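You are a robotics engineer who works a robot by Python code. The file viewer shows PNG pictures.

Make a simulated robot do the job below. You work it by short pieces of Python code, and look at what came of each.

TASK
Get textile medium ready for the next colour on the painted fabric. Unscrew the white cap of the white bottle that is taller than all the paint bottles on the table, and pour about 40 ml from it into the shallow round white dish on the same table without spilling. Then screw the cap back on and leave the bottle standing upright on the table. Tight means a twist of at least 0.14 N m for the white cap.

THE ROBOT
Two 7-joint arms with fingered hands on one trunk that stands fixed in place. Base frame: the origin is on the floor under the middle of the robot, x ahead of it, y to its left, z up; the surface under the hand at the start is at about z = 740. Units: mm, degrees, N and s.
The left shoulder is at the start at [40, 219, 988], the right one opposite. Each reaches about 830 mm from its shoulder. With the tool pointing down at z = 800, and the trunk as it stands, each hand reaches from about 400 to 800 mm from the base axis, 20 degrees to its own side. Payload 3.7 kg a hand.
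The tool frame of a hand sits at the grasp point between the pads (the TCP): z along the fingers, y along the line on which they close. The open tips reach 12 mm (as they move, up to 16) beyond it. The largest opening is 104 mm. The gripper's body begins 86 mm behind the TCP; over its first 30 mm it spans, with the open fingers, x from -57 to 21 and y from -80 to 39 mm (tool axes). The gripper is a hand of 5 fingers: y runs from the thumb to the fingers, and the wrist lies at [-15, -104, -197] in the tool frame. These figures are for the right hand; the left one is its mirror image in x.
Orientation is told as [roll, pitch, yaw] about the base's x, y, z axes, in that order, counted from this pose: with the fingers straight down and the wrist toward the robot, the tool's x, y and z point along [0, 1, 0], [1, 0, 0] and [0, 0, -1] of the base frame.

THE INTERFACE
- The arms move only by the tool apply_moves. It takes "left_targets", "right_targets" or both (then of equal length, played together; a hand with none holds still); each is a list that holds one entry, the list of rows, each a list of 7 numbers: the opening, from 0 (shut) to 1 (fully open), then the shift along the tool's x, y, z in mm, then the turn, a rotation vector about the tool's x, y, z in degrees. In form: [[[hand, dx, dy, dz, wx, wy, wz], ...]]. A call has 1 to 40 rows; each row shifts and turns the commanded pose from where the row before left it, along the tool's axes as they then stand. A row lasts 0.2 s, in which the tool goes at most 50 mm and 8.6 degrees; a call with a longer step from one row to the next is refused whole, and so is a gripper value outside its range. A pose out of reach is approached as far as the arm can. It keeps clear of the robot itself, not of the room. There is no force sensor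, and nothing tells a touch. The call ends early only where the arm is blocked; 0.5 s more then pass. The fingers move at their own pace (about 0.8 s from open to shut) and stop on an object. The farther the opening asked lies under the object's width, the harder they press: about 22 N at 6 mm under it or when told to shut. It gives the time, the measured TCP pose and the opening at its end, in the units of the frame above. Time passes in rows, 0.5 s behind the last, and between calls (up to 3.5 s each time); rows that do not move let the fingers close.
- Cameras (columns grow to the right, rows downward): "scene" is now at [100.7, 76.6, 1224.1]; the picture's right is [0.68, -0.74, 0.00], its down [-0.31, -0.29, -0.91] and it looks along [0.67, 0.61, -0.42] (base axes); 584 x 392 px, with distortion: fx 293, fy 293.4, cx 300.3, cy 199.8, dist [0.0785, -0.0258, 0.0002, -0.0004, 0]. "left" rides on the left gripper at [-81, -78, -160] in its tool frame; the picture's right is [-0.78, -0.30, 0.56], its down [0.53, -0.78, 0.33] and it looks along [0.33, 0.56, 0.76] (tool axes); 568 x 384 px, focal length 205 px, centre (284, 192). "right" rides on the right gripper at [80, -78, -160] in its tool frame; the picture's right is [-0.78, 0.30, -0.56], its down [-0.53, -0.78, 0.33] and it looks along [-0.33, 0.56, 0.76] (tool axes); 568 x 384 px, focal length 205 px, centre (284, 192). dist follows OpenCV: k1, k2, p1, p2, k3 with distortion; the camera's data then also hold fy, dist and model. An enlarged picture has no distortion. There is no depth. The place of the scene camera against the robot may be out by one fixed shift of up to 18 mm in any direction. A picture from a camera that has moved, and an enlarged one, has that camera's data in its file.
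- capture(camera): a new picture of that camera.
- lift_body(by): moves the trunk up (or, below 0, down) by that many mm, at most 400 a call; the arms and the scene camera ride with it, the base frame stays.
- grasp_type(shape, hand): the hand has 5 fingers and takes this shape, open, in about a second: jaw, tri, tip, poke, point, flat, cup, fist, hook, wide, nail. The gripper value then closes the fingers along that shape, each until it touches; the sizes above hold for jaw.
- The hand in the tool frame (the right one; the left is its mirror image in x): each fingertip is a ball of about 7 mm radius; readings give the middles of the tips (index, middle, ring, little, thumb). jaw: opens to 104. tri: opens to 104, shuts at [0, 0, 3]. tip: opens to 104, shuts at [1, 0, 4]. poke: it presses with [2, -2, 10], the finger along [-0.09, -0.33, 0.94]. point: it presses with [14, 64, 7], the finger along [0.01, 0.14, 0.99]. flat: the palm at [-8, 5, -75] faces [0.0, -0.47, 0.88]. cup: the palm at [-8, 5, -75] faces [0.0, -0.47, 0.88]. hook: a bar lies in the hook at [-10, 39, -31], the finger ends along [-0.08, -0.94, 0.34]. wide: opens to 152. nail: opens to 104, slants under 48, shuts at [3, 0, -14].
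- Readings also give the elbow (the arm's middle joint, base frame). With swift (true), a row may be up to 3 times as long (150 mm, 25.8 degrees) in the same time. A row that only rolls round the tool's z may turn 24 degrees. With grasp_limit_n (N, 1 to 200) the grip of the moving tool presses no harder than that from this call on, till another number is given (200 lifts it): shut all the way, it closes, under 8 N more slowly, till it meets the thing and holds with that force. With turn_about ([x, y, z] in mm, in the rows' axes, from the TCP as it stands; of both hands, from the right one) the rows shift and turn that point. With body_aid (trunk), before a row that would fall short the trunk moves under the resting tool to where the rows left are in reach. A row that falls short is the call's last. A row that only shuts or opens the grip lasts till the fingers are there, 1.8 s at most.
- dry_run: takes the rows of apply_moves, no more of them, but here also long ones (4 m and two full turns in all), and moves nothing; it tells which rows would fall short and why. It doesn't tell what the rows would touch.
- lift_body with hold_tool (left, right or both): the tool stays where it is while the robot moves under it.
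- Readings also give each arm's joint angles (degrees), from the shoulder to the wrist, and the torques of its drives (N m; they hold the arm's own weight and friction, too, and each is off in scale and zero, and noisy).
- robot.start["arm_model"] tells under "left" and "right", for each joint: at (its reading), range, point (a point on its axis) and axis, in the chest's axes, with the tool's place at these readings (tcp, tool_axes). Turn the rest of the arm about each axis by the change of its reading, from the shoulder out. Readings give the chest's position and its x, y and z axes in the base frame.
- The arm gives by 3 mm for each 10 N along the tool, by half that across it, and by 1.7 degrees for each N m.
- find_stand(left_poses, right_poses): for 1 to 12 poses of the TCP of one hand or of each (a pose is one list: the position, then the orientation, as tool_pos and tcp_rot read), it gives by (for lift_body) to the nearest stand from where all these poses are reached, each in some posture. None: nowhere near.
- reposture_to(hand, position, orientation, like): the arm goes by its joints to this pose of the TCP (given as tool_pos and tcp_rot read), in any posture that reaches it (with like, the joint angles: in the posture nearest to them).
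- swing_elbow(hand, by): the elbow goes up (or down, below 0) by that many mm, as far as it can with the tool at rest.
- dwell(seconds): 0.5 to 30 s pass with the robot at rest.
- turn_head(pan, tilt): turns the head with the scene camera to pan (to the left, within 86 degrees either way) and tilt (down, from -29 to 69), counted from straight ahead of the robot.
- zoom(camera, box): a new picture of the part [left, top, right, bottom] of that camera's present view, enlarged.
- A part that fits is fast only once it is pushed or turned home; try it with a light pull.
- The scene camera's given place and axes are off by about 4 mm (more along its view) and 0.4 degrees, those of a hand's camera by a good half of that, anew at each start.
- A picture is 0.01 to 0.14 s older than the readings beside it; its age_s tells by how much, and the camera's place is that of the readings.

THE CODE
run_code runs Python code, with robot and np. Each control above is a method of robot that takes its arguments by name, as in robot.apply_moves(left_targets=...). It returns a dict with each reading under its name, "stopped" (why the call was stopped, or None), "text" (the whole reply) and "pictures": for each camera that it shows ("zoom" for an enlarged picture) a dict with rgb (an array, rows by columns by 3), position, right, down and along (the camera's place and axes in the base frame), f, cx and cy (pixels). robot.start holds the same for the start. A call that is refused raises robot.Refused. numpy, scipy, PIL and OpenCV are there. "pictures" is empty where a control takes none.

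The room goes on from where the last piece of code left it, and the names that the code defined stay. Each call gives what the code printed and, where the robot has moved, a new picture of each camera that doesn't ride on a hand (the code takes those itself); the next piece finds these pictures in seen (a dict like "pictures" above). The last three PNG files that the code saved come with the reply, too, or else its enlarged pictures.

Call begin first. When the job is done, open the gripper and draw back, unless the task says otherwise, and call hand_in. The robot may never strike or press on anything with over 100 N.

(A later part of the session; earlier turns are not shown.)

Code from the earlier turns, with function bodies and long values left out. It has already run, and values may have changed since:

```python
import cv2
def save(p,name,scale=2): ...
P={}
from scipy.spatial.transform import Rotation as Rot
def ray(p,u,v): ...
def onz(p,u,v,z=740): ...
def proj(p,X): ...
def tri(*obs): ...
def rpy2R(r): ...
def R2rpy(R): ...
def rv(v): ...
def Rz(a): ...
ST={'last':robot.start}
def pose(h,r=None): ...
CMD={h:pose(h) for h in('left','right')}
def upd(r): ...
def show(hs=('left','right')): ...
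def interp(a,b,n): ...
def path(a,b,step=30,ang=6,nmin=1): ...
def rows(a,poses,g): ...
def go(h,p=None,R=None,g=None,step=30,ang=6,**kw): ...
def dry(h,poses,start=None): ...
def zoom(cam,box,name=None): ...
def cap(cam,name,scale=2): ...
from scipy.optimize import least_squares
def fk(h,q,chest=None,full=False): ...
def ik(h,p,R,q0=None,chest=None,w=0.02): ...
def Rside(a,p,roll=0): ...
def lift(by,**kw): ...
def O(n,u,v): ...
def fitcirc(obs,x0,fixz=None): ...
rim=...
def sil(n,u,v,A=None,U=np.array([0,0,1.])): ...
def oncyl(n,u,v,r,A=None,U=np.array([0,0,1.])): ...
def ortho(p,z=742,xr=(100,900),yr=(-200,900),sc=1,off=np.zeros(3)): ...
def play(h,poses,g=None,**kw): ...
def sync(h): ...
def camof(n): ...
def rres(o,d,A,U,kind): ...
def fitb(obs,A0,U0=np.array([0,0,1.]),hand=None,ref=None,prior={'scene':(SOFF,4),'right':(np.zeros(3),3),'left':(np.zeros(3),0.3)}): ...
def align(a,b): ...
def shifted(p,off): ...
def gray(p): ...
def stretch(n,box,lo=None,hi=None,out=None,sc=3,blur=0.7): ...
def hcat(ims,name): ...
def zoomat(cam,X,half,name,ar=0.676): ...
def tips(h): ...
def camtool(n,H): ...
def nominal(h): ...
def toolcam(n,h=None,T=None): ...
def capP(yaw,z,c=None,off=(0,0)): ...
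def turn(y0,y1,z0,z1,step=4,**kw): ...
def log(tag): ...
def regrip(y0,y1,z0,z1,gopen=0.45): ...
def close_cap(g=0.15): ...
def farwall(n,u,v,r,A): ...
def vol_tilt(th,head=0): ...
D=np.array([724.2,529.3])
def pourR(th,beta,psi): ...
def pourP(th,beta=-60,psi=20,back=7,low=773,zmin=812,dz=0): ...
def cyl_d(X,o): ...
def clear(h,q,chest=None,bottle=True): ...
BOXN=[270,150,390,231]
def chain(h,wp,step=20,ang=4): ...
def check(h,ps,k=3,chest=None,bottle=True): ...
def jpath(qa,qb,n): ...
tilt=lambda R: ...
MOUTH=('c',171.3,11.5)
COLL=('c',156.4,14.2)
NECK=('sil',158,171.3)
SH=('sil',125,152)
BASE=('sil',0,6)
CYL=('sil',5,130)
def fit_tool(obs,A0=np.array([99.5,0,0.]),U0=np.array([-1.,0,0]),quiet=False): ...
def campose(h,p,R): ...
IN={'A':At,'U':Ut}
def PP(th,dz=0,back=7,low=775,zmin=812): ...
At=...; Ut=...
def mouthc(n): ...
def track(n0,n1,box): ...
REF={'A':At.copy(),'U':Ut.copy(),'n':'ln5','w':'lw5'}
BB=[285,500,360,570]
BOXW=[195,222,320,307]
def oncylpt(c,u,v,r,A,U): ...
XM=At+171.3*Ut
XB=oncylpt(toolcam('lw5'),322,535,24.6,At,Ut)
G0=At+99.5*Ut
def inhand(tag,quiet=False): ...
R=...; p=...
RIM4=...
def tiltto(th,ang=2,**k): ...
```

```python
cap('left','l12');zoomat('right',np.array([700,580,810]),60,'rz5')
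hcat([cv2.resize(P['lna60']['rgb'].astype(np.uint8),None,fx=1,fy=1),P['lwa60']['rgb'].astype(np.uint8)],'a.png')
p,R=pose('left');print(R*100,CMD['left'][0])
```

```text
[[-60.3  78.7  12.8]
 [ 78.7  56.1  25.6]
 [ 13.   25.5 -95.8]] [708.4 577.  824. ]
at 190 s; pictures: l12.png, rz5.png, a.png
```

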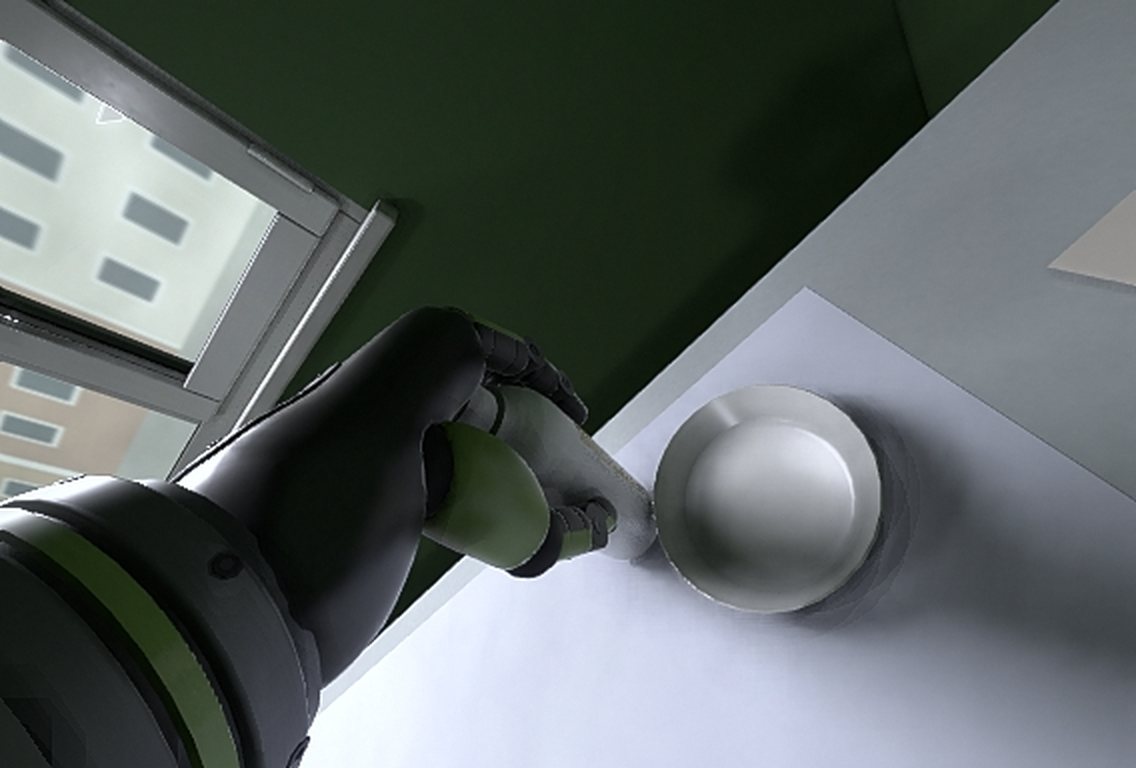

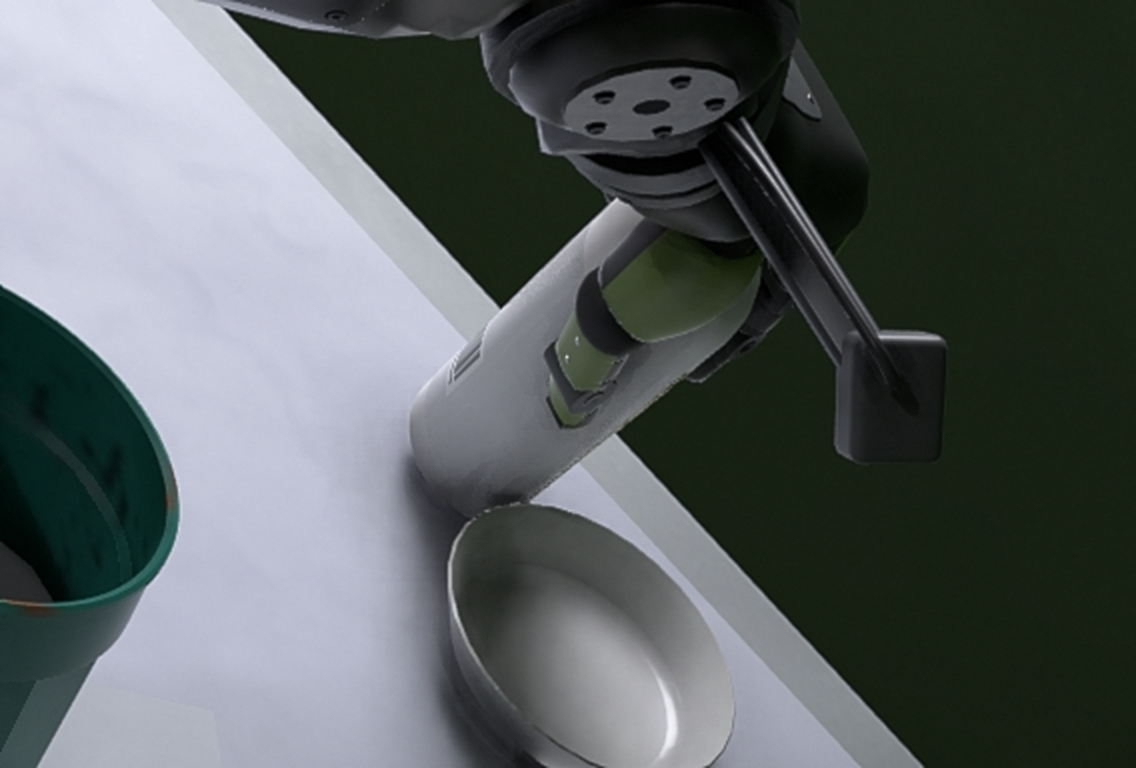

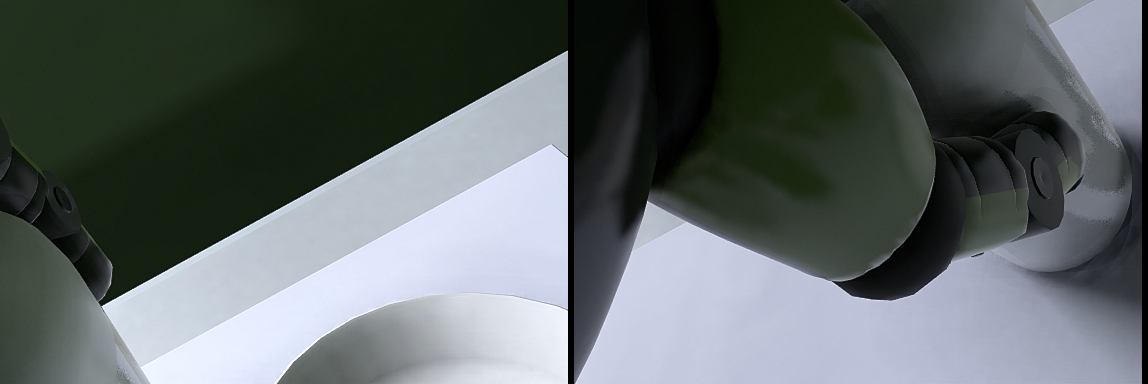

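```python
RIM5=[(668,72),(797,94),(905,155),(1005,288),(1028,400),(1018,535),(962,645),(830,750),(480,752),(395,685),(320,560),(300,430),(320,305),(395,195),(500,118)]
print('dish now',fitcirc([('ld5',RIM5)],[724,529,0,56],fixz=763))
print('scene before',fitcirc([('zs17',[(468,513),(520,453),(605,436),(700,463),(744,520),(700,573),(605,592),(510,568)])],[724,529,0,56],fixz=763),'after',fitcirc([('zs18',[(436,548),(500,474),(605,452),(720,482),(778,553),(725,620),(608,643),(490,612)])],[724,529,0,56],fixz=763))
zoom('left',[215,175,345,290],'lz40');zoom('scene',[262,150,340,203],'zs19')
```

```text
dish now (array([725.4, 528.9,   0. ,  56.2]), np.float64(0.4183139556246757))
scene before (array([714.7, 532.6,   0. ,  55.6]), np.float64(0.6583041421631762)) after (array([714.8, 532.6, -27.8,  55.1]), np.float64(0.7696142324937376))
at 190 s; pictures: lz40.png, zs19.png
```

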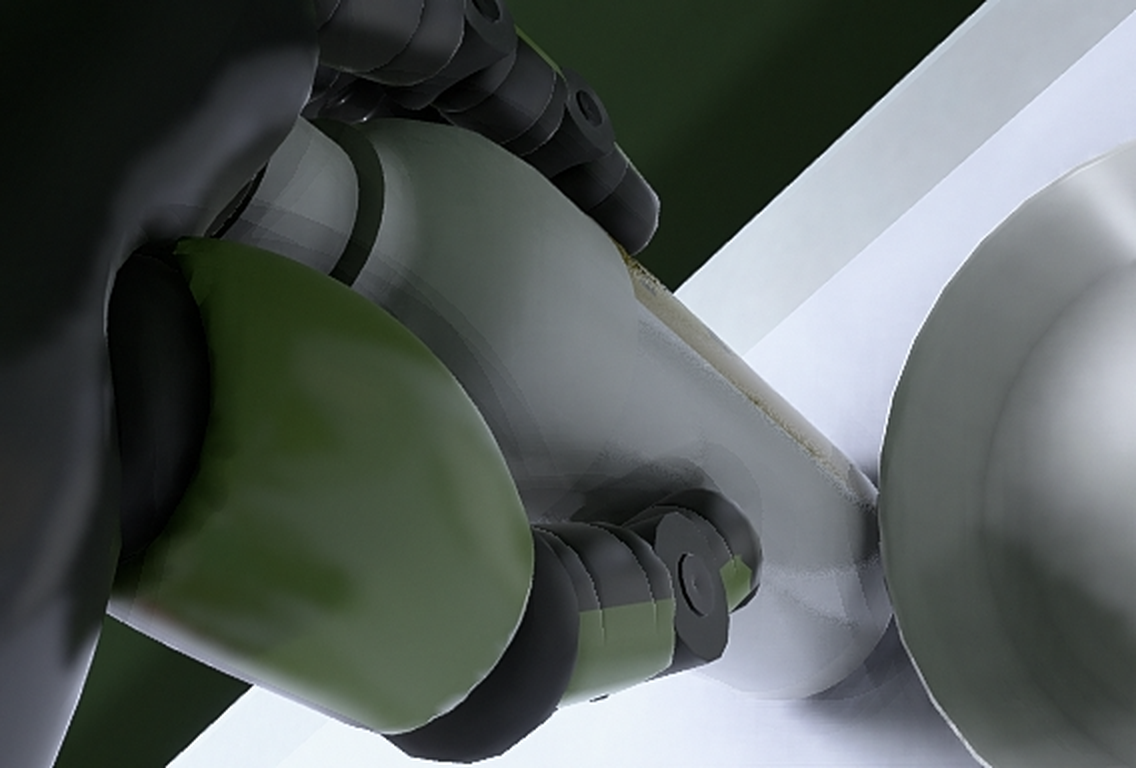

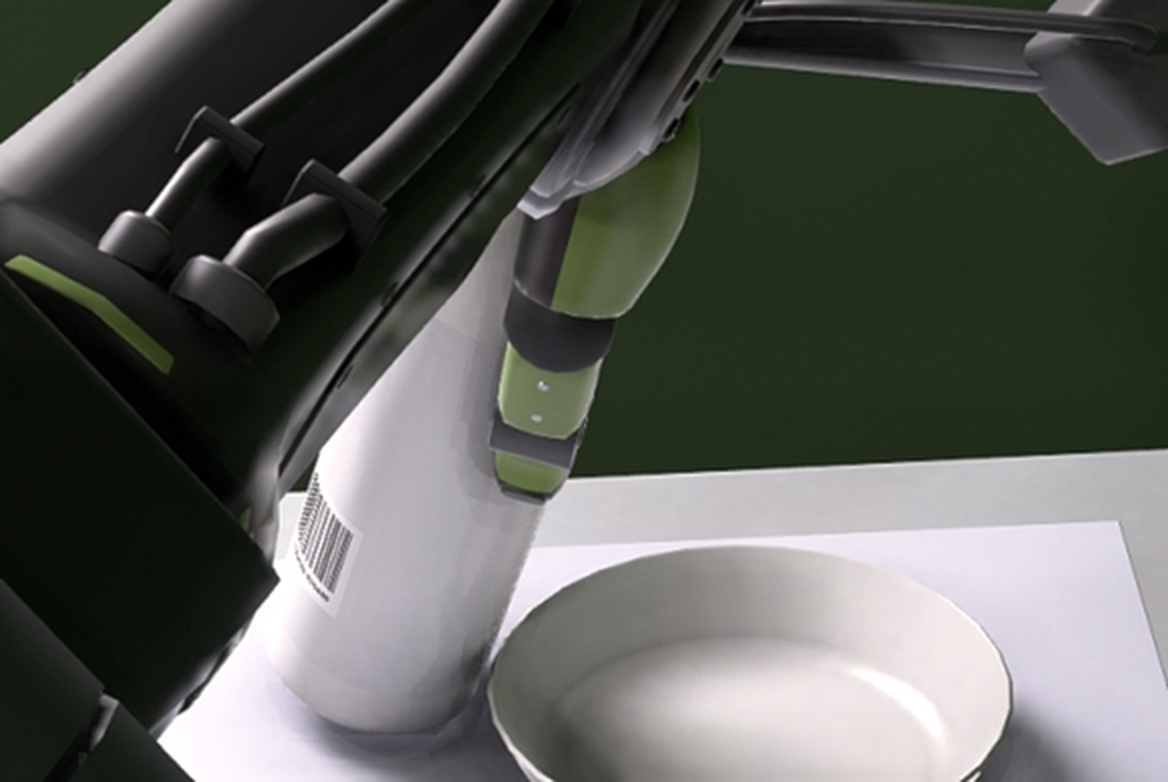

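```python
obs=[('lz40',COLL,[(384,185),(372,143),(372,250)]),('lz40',('c',171.3,11.5),[(262,180),(235,222)]),('lz40',('sil',120,152),[(440,124),(520,156),(590,214)]),('lz40',CYL,[(680,299),(780,392),(860,475)]),('lz40',BASE,[(790,700),(850,675),(885,620)]),
('zs19',CYL,[(540,520),(505,622),(272,600)]),('zs19',BASE,[(390,733),(300,695),(450,712)]),
('rz5',CYL,[(590,222),(510,300),(440,372),(680,383),(600,447),(540,492)]),('rz5',BASE,[(410,440),(430,490)])]
p,R=pose('left')
A,U=fitb(obs,np.array([695,610,748.]),U0=np.array([0.1,-0.35,0.93]),prior={'scene':(np.array([11,-3.5,0]),3),'right':(np.zeros(3),4),'left':(np.zeros(3),0.5)})
print('in tool base',R.T@(A-p),'U',R.T@U*100,'mouth',R.T@(A+171.3*U-p),'lowest',A[2]-24*np.sqrt(1-U[2]**2),'dist to dish',np.linalg.norm(A[:2]-D))
```

```text
res [-0.1  0.   0.2  0.   0.  -0.2 -0.1  0.2  0.1  0.2 -0.9  0.1  0.3 -0.6 -0.1  0.6 -0.   0.4 -0.1 -0.8  0.5  0.3 -0.7  0.1  0.2 -0.4 -0.5  0.2] {'left': array([ 0., -0., -0.]), 'right': array([-1.2,  4.2,  1.4]), 'scene': array([11.2, -3.8, -0.1])}
base [696.2 612.7 749.2] U*100 [  4.4 -32.3  94.5] tilt 19.0 top [703.9 555.8 915.6]
in tool base [27.6 -9.5 91.7] U [-15.8   9.4 -98.3] mouth [  0.5   6.7 -76.7] lowest 741.34719260065 dist to dish 87.93253577402324
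at 190 s; pictures: none, as the robot has not moved
```

```python
pm,Rm=pose('left');At2=Rm.T@(A-pm);Ut2=Rm.T@U
BOXH=[215,175,345,290]
ps=interp(CMD['left'],(pm,Rm),6)
play('left',ps[:3]);show(['left'])
play('left',ps[3:]);show(['left']);print(ST['last']['left_fingertips'])
zoom('left',BOXH,'lz41');zoom('scene',[262,150,340,203],'zs20')
```

```text
t 191.5 stopped None chest [1.2, 0.6, 1072.4]
left [707.7 572.8 836.1] [7.2, -15.1, 35.7] w 37.8 err [-0.8 -2.1  6.2] [-0.8 -1.3 -0.3] 
   q [75.0, 30.6, -38.2, 18.5, 16.3, -43.9, 28.0] elbow [311.8, 370.1, 1012.5] 
   tau [17.0, 3.36, 1.68, 3.67, -0.63, 0.26, -0.15]
t 192.6 stopped None chest [3.3, 3.1, 1072.0]
left [707.6 572.5 840. ] [6.2, -14.9, 35.6] w 37.3 err [-1.  -0.3  4.1] [-1.1 -0.9 -0.3] 
   q [73.5, 32.2, -37.5, 22.9, 17.1, -46.0, 28.3] elbow [306.5, 378.0, 1012.2] 
   tau [20.84, 1.93, 2.29, 4.7, -0.73, 0.94, -0.09]
[[-6.2, 24.9, 4.1], [11.4, 27.0, 5.2], [27.9, 23.8, 0.4], [41.9, 22.2, -12.0], [-0.3, -29.3, 3.5]]
at 193 s; pictures: scene, lz41.png, zs20.png
```

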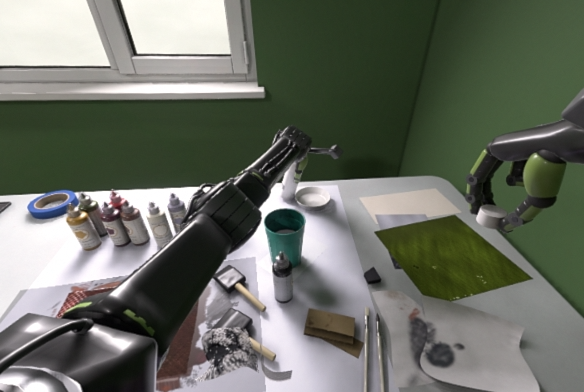

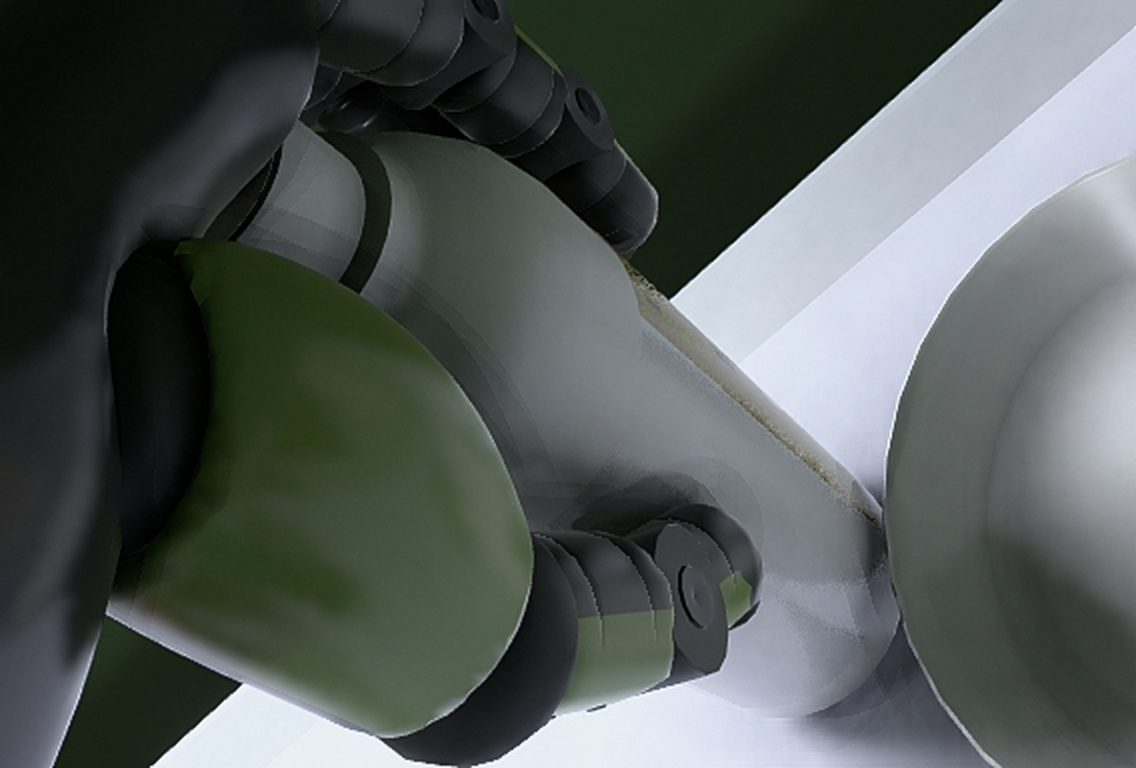

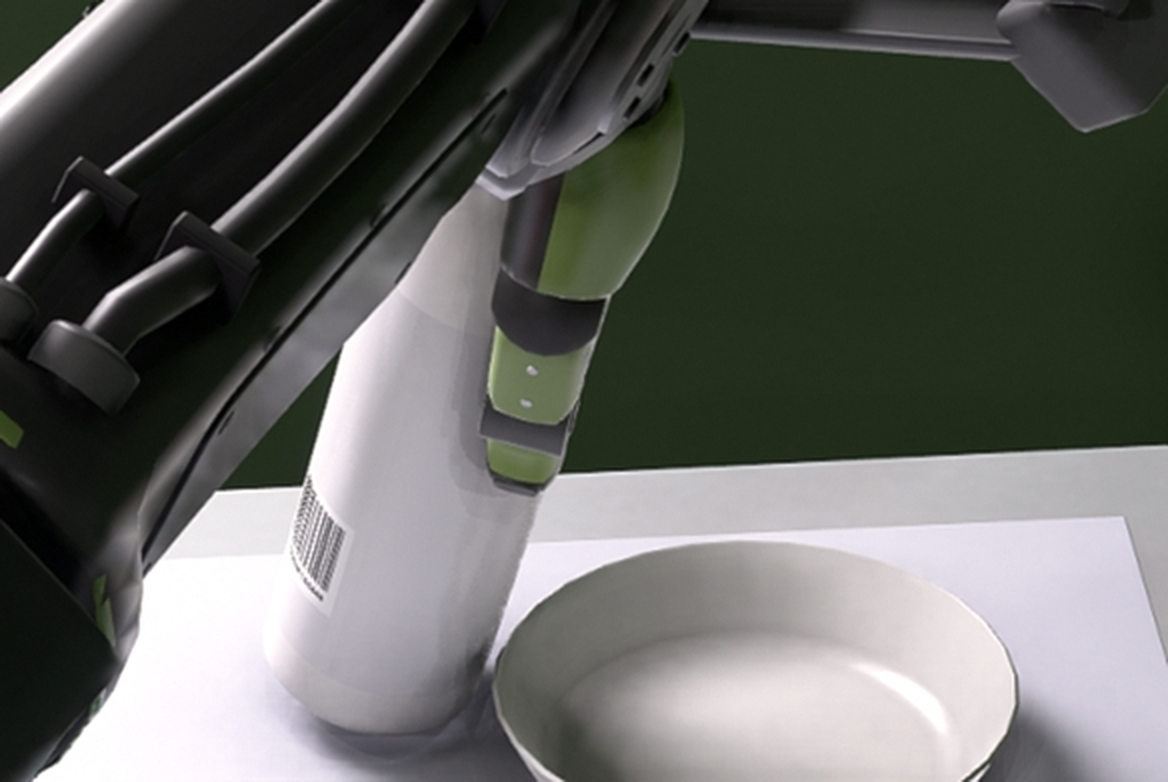

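```python
sync('left')
go('left',CMD['left'][0]+[-1,1,4],step=2);show(['left']);print(ST['last']['left_fingertips'])
zoom('left',BOXH,'lz42');zoom('scene',[262,150,340,203],'zs21');zoomat('right',np.array([700,580,810]),60,'rz6')
print(track('lz41','lz42',[250,130,400,290]),track('zs20','zs21',[280,480,360,610]),track('zs20','zs21',[1040,500,1160,560]))
```

```text
t 193.7 stopped None chest [3.4, 2.8, 1072.0]
left [706.5 572.2 845.4] [6.2, -14.9, 35.6] w 36.8 err [-0.1 -1.3  1.4] [0. 0. 0.] 
   q [73.7, 32.5, -37.4, 23.5, 17.2, -46.6, 28.1] elbow [307.0, 377.3, 1011.8] 
   tau [21.67, 2.29, 2.83, 5.29, -0.62, 1.12, -0.03]
[[-5.9, 23.7, 3.0], [11.4, 27.5, 4.8], [27.8, 24.6, 1.0], [41.9, 22.2, -12.0], [-0.8, -26.5, 2.6]]
(array([-49.9, -97.8], dtype=float32), 0.47) (array([36.8, -1.3], dtype=float32), 0.65) (array([-1.7,  0.1], dtype=float32), 1.0)
at 194 s; pictures: scene, lz42.png, zs21.png, rz6.png
```

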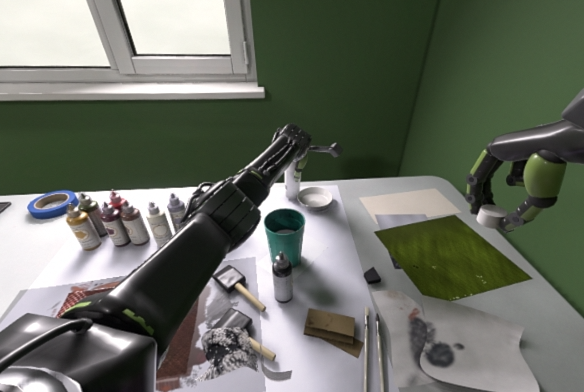

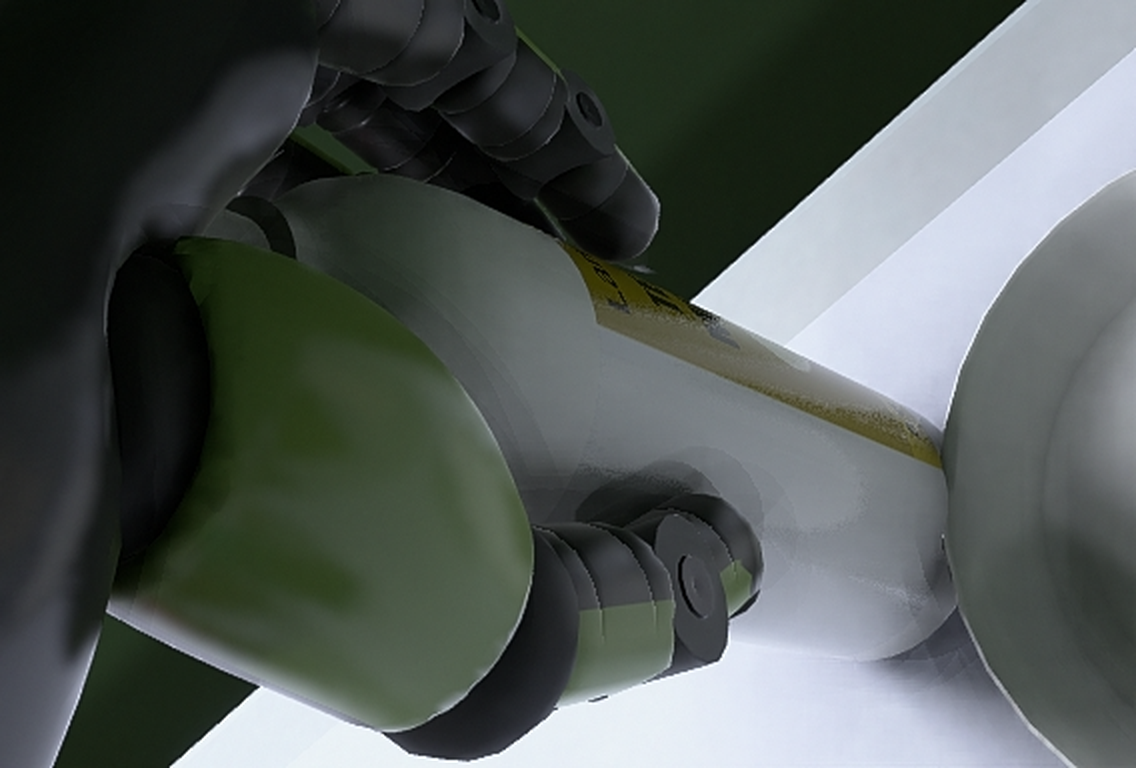

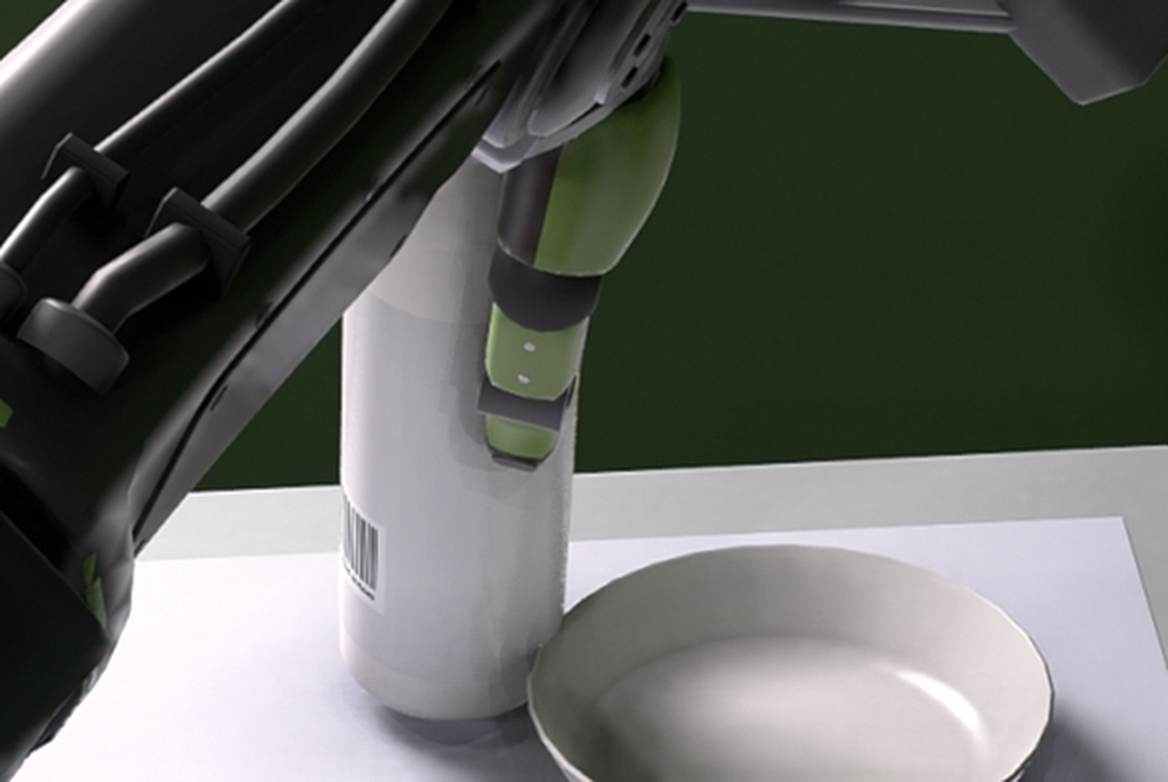

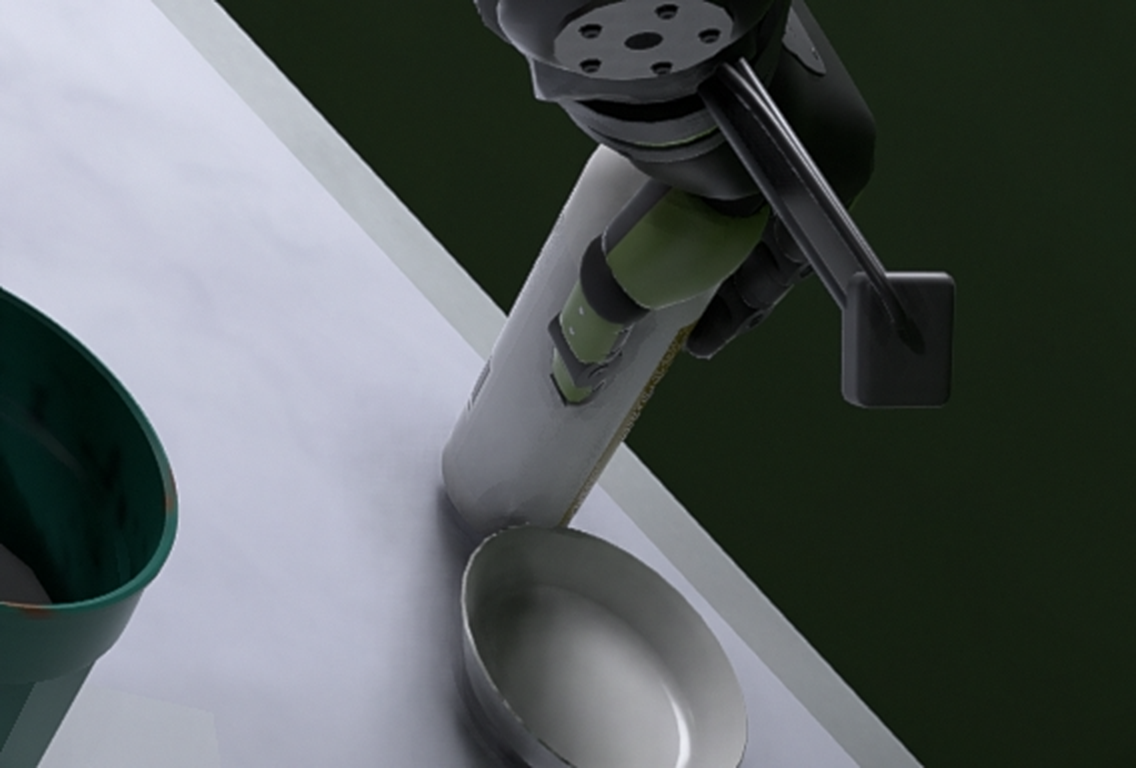

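```python
obs=[('lz42',COLL,[(296,250),(285,215)]),('lz42',('sil',120,152),[(375,173),(440,186),(520,222)]),('lz42',CYL,[(700,304),(800,350),(900,405)]),('lz42',BASE,[(870,660),(920,645),(950,612)]),
('zs21',CYL,[(576,440),(566,590),(342,330),(339,620)]),('zs21',BASE,[(450,720),(370,695),(520,707)]),
('rz6',CYL,[(560,218),(510,312),(462,410),(690,335),(630,425),(575,515)]),('rz6',BASE,[(442,470),(460,520)])]
p,R=pose('left')
A,U=fitb(obs,np.array([710,600,750.]),U0=np.array([-0.15,-0.12,0.98]),prior={'scene':(np.array([11,-3.5,0]),2),'right':(np.array([-1,4,1.]),3),'left':(np.zeros(3),0.5)})
At2,Ut2=R.T@(A-p),R.T@U
print('in tool base',At2,'U',Ut2*100,'mouth',R.T@(A+171.3*U-p),'lowest',A[2]-24*np.sqrt(1-U[2]**2))
print('dish',fitcirc([('zs21',[(528,690),(600,580),(790,545),(950,577),(1053,685),(1010,765),(570,770)])],[724,529,0,56],fixz=763)[0][:2]+[11,-3.5])
Rn=align(U,np.array([0,0,1.]))@R
for tgt in([640,600],[620,595],[600,585]):
    pn=np.r_[tgt,746]-Rn@At2;q,e1,e2=ik('left',pn,Rn);print(tgt,pn,R2rpy(Rn),q,round(e1,1),clear('left',q,bottle=False))
```

```text
res [ 0.   0.1  0.  -0.3 -0.3  0.3  0.6 -0.5 -0.1  0.3 -0.3  0.3  0.1  0.2  0.2 -0.6  0.   0.3 -0.2  0.3 -0.3  0.1 -0.7 -0.2 -0.7  0.4] {'left': array([ 0.1, -0.1, -0.1]), 'right': array([-1.6,  4.1,  1.5]), 'scene': array([11.3, -3.5, -0.3])}
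base [708.2 600.3 748.9] U*100 [-11.1 -15.4  98.2] tilt 11.0 top [688.6 573.1 921.7]
in tool base [11.2 -7.7 99.5] U [  4.7   7.8 -99.6] mouth [ 19.2   5.7 -71. ] lowest 744.3787710368986
dish [729.6 523.4]
[640, 600] [649.3 587.2 845.2] [ 2.7 -4.5 36.2] [ 68.1  41.8 -32.2  37.7  29.  -61.9  21.4] 0.0 (94, 'palm', 'pink')
[620, 595] [629.3 582.2 845.2] [ 2.7 -4.5 36.2] [ 62.1  46.7 -32.   49.6  31.1 -66.1  25.9] 0.0 (81, 'palm', 'pink')
[600, 585] [609.3 572.2 845.2] [ 2.7 -4.5 36.2] [ 56.9  51.  -31.9  60.   33.  -69.5  30.8] 0.0 (73, 'palm', 'pink')
at 194 s; pictures: none, as the robot has not moved
```

```python
sync('left');p,R=CMD['left'];Ab=p+R@At2
w=Rot.from_matrix(align(R@Ut2,np.array([0,0,1.]))).as_rotvec();t0=np.linalg.norm(w)
ps=[];N=16
for i in range(1,N+1):
    s=i/N;s=s*s*(3-2*s);sr=max(0,(s-0.1)/0.9)
    Ri=Rot.from_rotvec(w*sr).as_matrix()@R
    b=Ab[:2]+(np.array([622,602])-Ab[:2])*s
    z=Ab[2]-22*np.sin(t0)+22*np.sin(t0*(1-sr))+1.0*s
    ps.append((np.r_[b,z]-Ri@At2,Ri))
t=dry('left',ps);print(t[:100])
if t.startswith('every'):
    play('left',ps);show(['left']);print(ST['last']['left_fingertips'])
    zoom('left',BOXH,'lz43');zoom('scene',[225,135,335,209],'zs22');zoomat('right',np.array([622,600,810]),60,'rz7')
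```

```text
every row is in reach
left fingertips at the last pose, as now bent (base frame): [[653.0, 599.0, 84
t 197.4 stopped None chest [2.0, 2.2, 1069.8]
left [630.2 590.3 843.4] [2.7, -4.8, 36.1] w 35.5 err [-1.1  1.1 -1.6] [ 0.2 -0.3 -0.1] 
   q [63.3, 46.8, -33.4, 47.6, 31.9, -64.5, 25.3] elbow [248.3, 441.1, 986.9] 
   tau [17.75, 5.51, 4.55, 4.83, -0.58, 0.93, 0.02]
[[-5.5, 22.5, 4.5], [12.2, 28.4, 4.6], [26.6, 25.5, 1.1], [41.9, 22.2, -12.0], [0.2, -26.2, 3.1]]
at 197 s; pictures: scene, lz43.png, zs22.png, rz7.png
```

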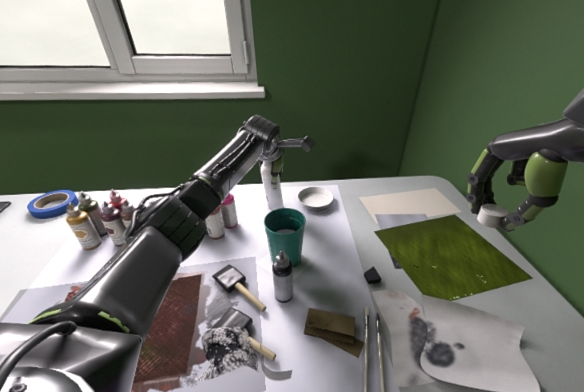

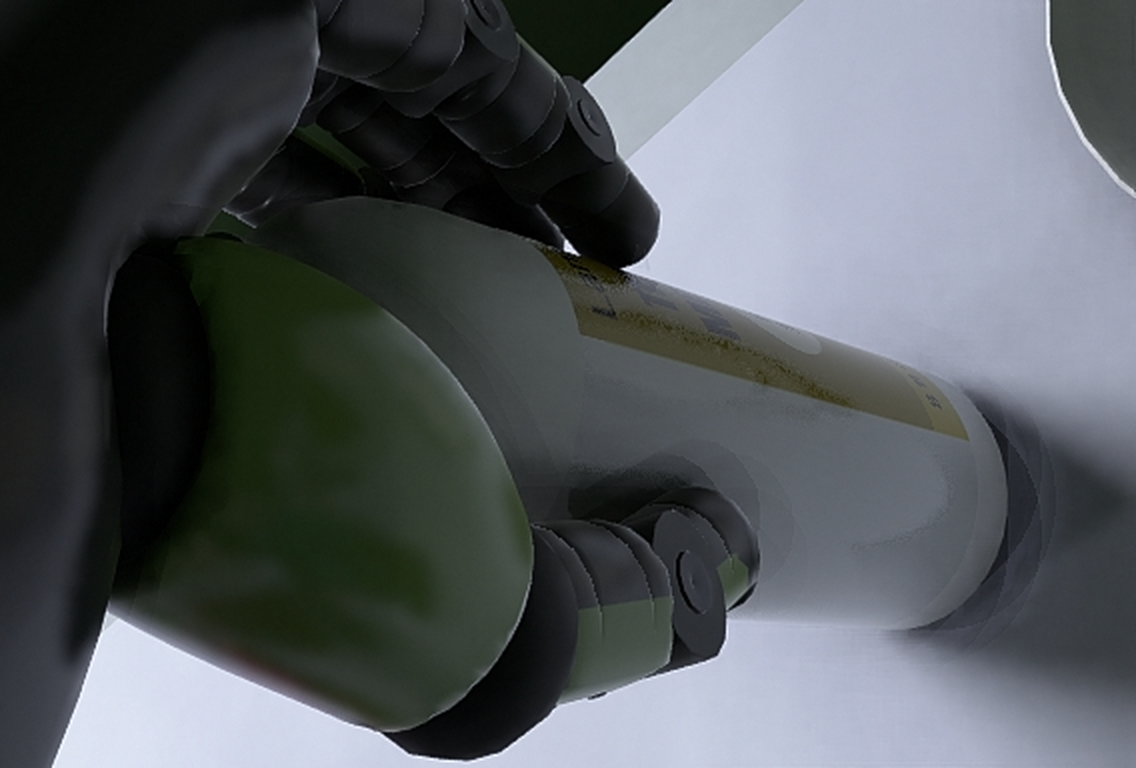

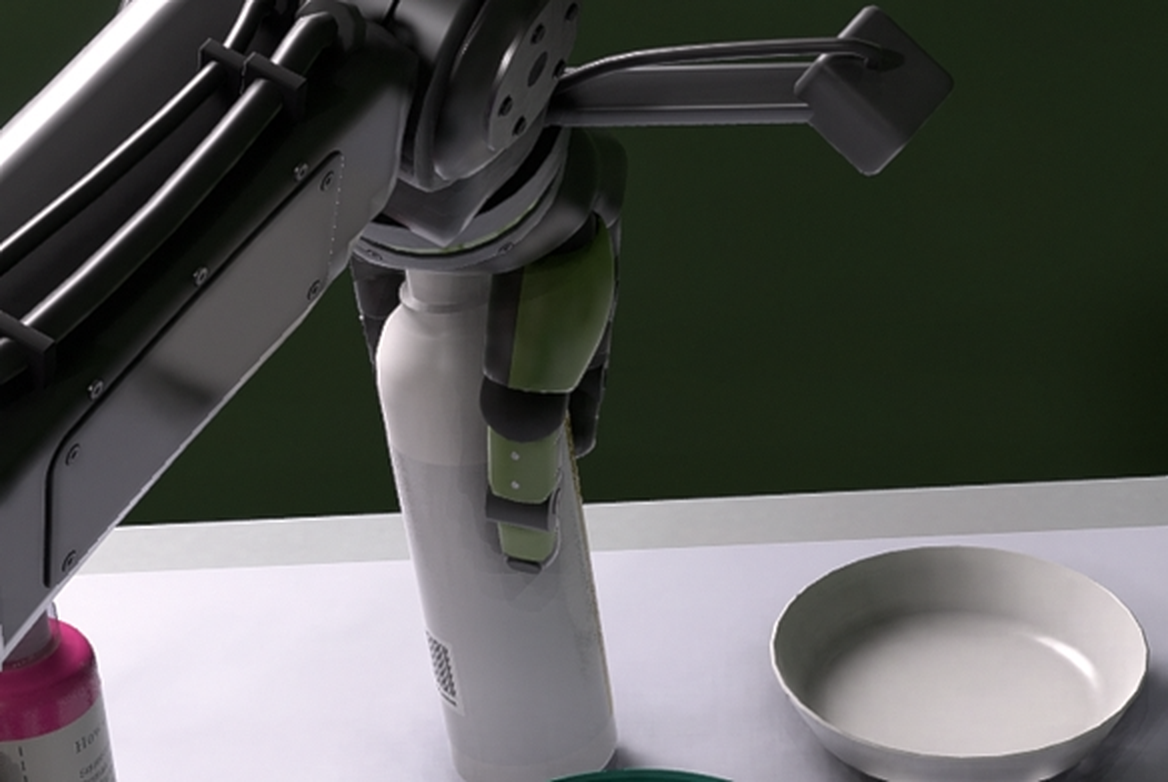

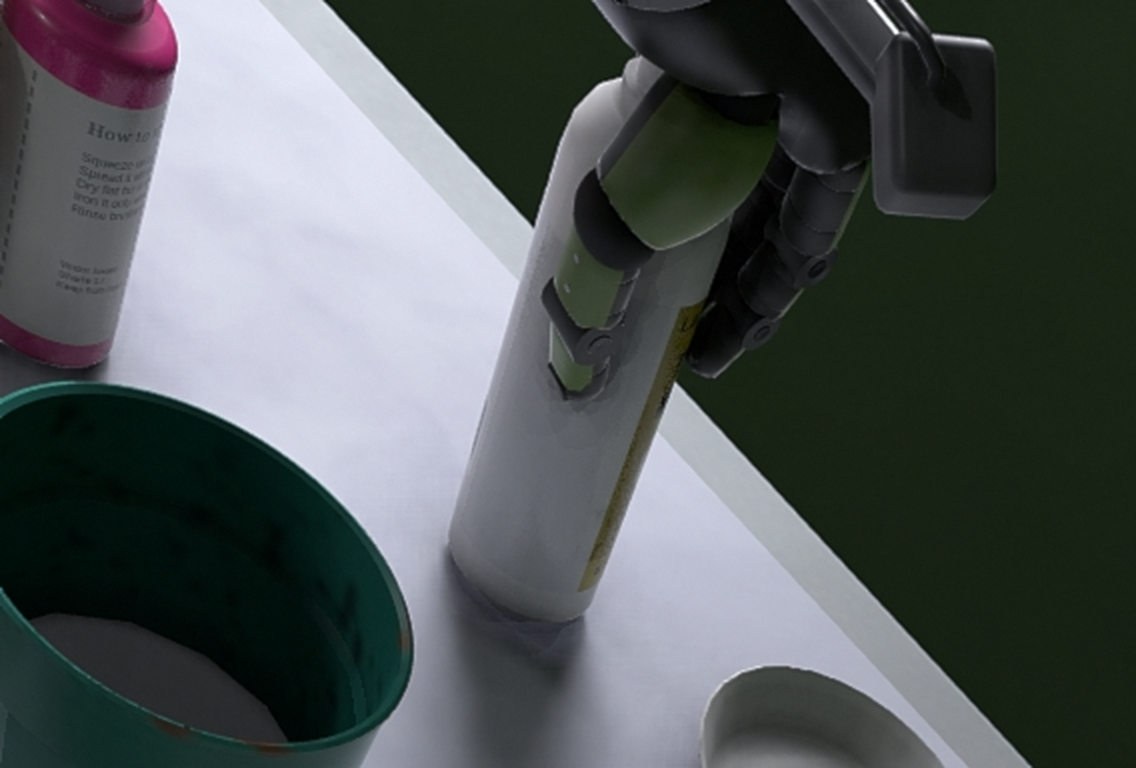

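```python
obs=[('lz43',('sil',120,152),[(370,196),(440,209),(520,236)]),('lz43',CYL,[(700,292),(800,326),(900,361),(760,618),(850,625)]),('lz43',BASE,[(1006,500),(990,425),(965,595)]),
('zs22',CYL,[(585,510),(614,720),(393,470),(450,740)]),('zs22',('sil',120,152),[(377,365),(383,330)]),('zs22',COLL,[(400,290)]),
('rz7',CYL,[(540,210),(505,340),(460,500),(680,370),(640,475),(598,585)]),('rz7',BASE,[(449,550),(490,598),(560,622)])]
p,R=pose('left')
A,U=fitb(obs,np.array([625,600,745.]),U0=np.array([-0.05,0.05,0.997]),prior={'scene':(np.array([11,-3.5,0]),2),'right':(np.array([-1.4,4,1.4]),2),'left':(np.zeros(3),0.5)})
At2,Ut2=R.T@(A-p),R.T@U
print('in tool base',At2,'U',Ut2*100,'mouth',R.T@(A+171.3*U-p),'lowest',A[2]-22*np.sqrt(1-U[2]**2))
```

```text
res [-0.1 -0.4  0.4  0.2  0.1 -0.2  0.   0.1  0.1  0.4 -0.2  0.4 -0.7  0.5 -0.5 -0.1  0.1 -0.   0.1 -0.6 -1.  -0.  -0.2 -0.5  0.8 -0.4  0.1] {'left': array([-0. ,  0.1,  0.1]), 'right': array([-1.9,  3.2,  1.1]), 'scene': array([10.9, -4. , -0.6])}
base [629.  598.9 744.7] U*100 [-8.1  4.7 99.6] tilt 5.4 top [614.8 607.2 919.9]
in tool base [ 3.  -4.1 99. ] U [ 13.2   4.6 -99. ] mouth [ 25.7   3.7 -70.6] lowest 742.6301571630362
at 197 s; pictures: none, as the robot has not moved
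```

```python
go('left',CMD['left'][0]+[0,0,-2.5],step=1.5);show(['left'])
go('left',CMD['left'][0]+[7.5,-4.4,-1.8],step=2);show(['left']);print(ST['last']['left_fingertips'])
zoom('left',BOXH,'lz44');zoom('scene',[225,135,335,209],'zs23');zoomat('right',np.array([622,600,810]),60,'rz8')
```

```text
t 198.3 stopped None chest [1.8, 2.0, 1069.9]
left [630.1 590.  840.3] [2.7, -4.8, 36.1] w 37.3 err [-1.2  0.8 -2.2] [ 0.2 -0.3 -0.1] 
   q [62.9, 46.9, -33.4, 47.8, 31.9, -64.3, 25.5] elbow [247.7, 443.0, 984.3] 
   tau [17.7, 5.17, 4.7, 3.71, -0.52, 0.92, -0.09]
t 199.9 stopped None chest [1.7, 2.1, 1069.9]
left [638.  584.8 839.8] [2.7, -4.8, 36.1] w 37.3 err [-0.8  0.  -0.9] [ 0.2 -0.3 -0.1] 
   q [64.5, 45.1, -33.9, 45.0, 31.0, -63.6, 25.1] elbow [256.5, 436.0, 986.7] 
   tau [17.07, 4.85, 4.51, 5.1, -0.39, 0.96, 0.01]
[[-5.6, 23.9, 3.6], [10.6, 27.9, 5.4], [27.9, 25.1, 0.5], [41.9, 22.2, -12.0], [0.3, -27.3, 3.2]]
at 200 s; pictures: scene, lz44.png, zs23.png, rz8.png
```

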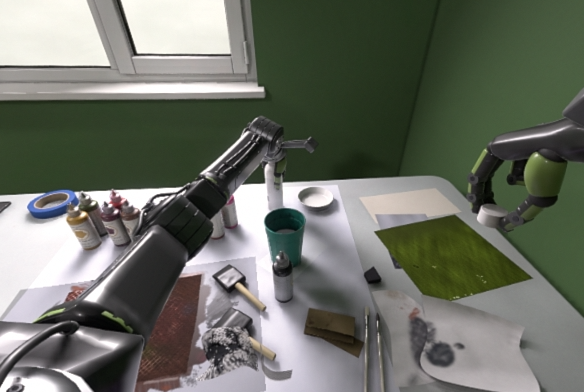

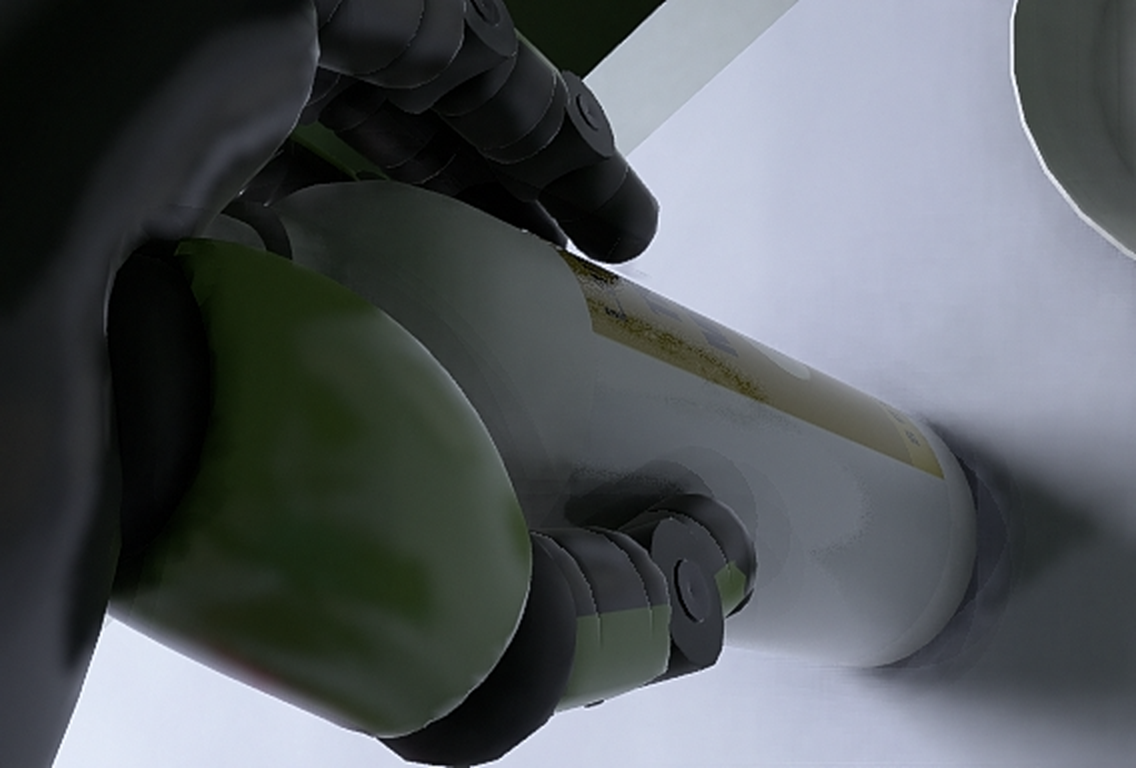

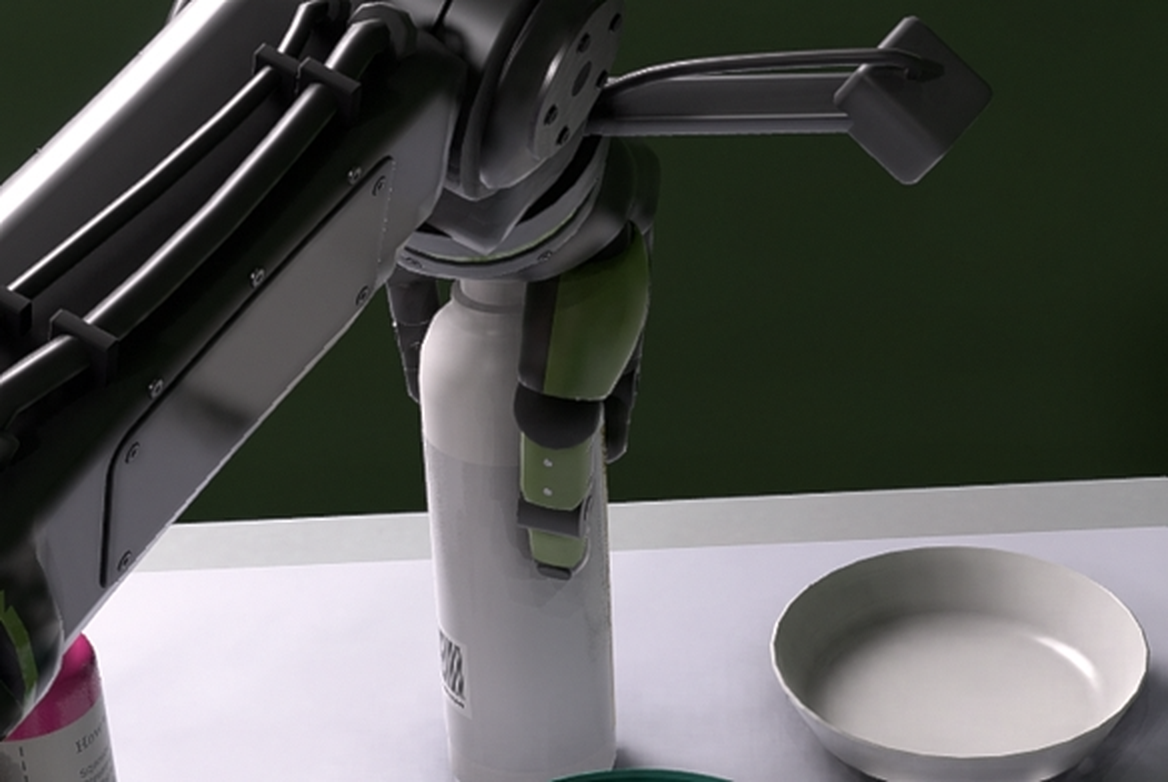

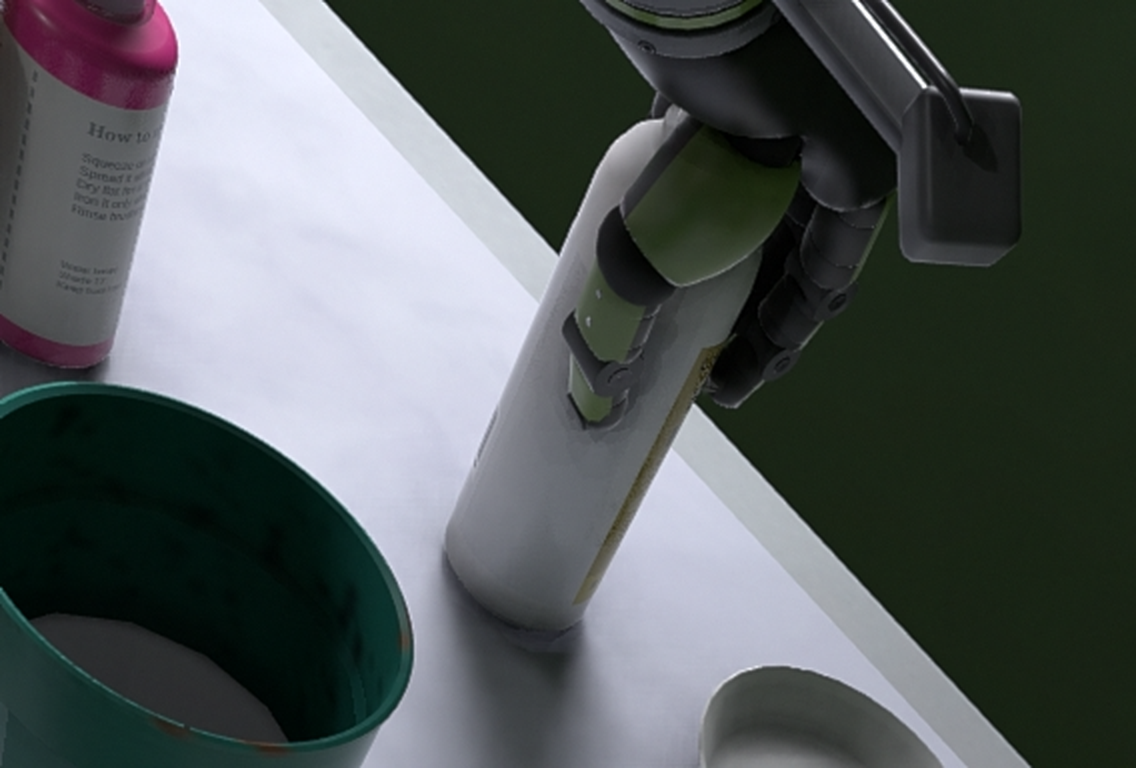

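```python
play('left',[CMD['left']]*7,g=[0.38,0.41,0.44,0.47,0.5,0.55,0.6]);show(['left']);print(ST['last']['left_fingertips'])
zoom('scene',[225,135,335,209],'zs24')
play('left',[CMD['left']]*3,g=[0.7,0.85,1.0]);show(['left']);print(ST['last']['left_fingertips'])
zoom('left',BOXH,'lz45');zoom('scene',[225,135,335,209],'zs25')
```

```text
t 202.5 stopped None chest [1.7, 1.9, 1069.9]
left [638.2 584.7 839. ] [2.7, -4.8, 36.1] w 61.6 err [-0.6 -0.1 -1.7] [ 0.2 -0.3 -0.1] 
   q [64.3, 45.1, -33.9, 45.2, 31.0, -63.5, 25.2] elbow [259.1, 435.2, 984.9] 
   tau [16.87, 4.89, 4.16, 4.0, -0.48, 0.82, -0.04]
[[-6.2, 37.8, 3.4], [11.3, 38.2, 4.8], [28.1, 39.3, 0.4], [41.7, 39.5, -12.3], [0.3, -39.0, 3.9]]
t 208.5 stopped None chest [1.7, 1.9, 1069.9]
left [638.2 584.7 839. ] [2.7, -4.8, 36.1] w 96.7 err [-0.6 -0.1 -1.7] [ 0.2 -0.3 -0.1] 
   q [64.3, 45.1, -33.9, 45.2, 31.0, -63.5, 25.2] elbow [259.1, 435.2, 984.9] 
   tau [16.87, 4.63, 4.11, 4.05, -0.48, 0.83, 0.0]
[[-6.0, 57.8, 2.7], [11.0, 59.3, 4.7], [27.6, 60.6, 0.0], [44.2, 56.9, -19.0], [0.3, -60.4, 1.8]]
at 209 s; pictures: scene, zs24.png, lz45.png, zs25.png
```

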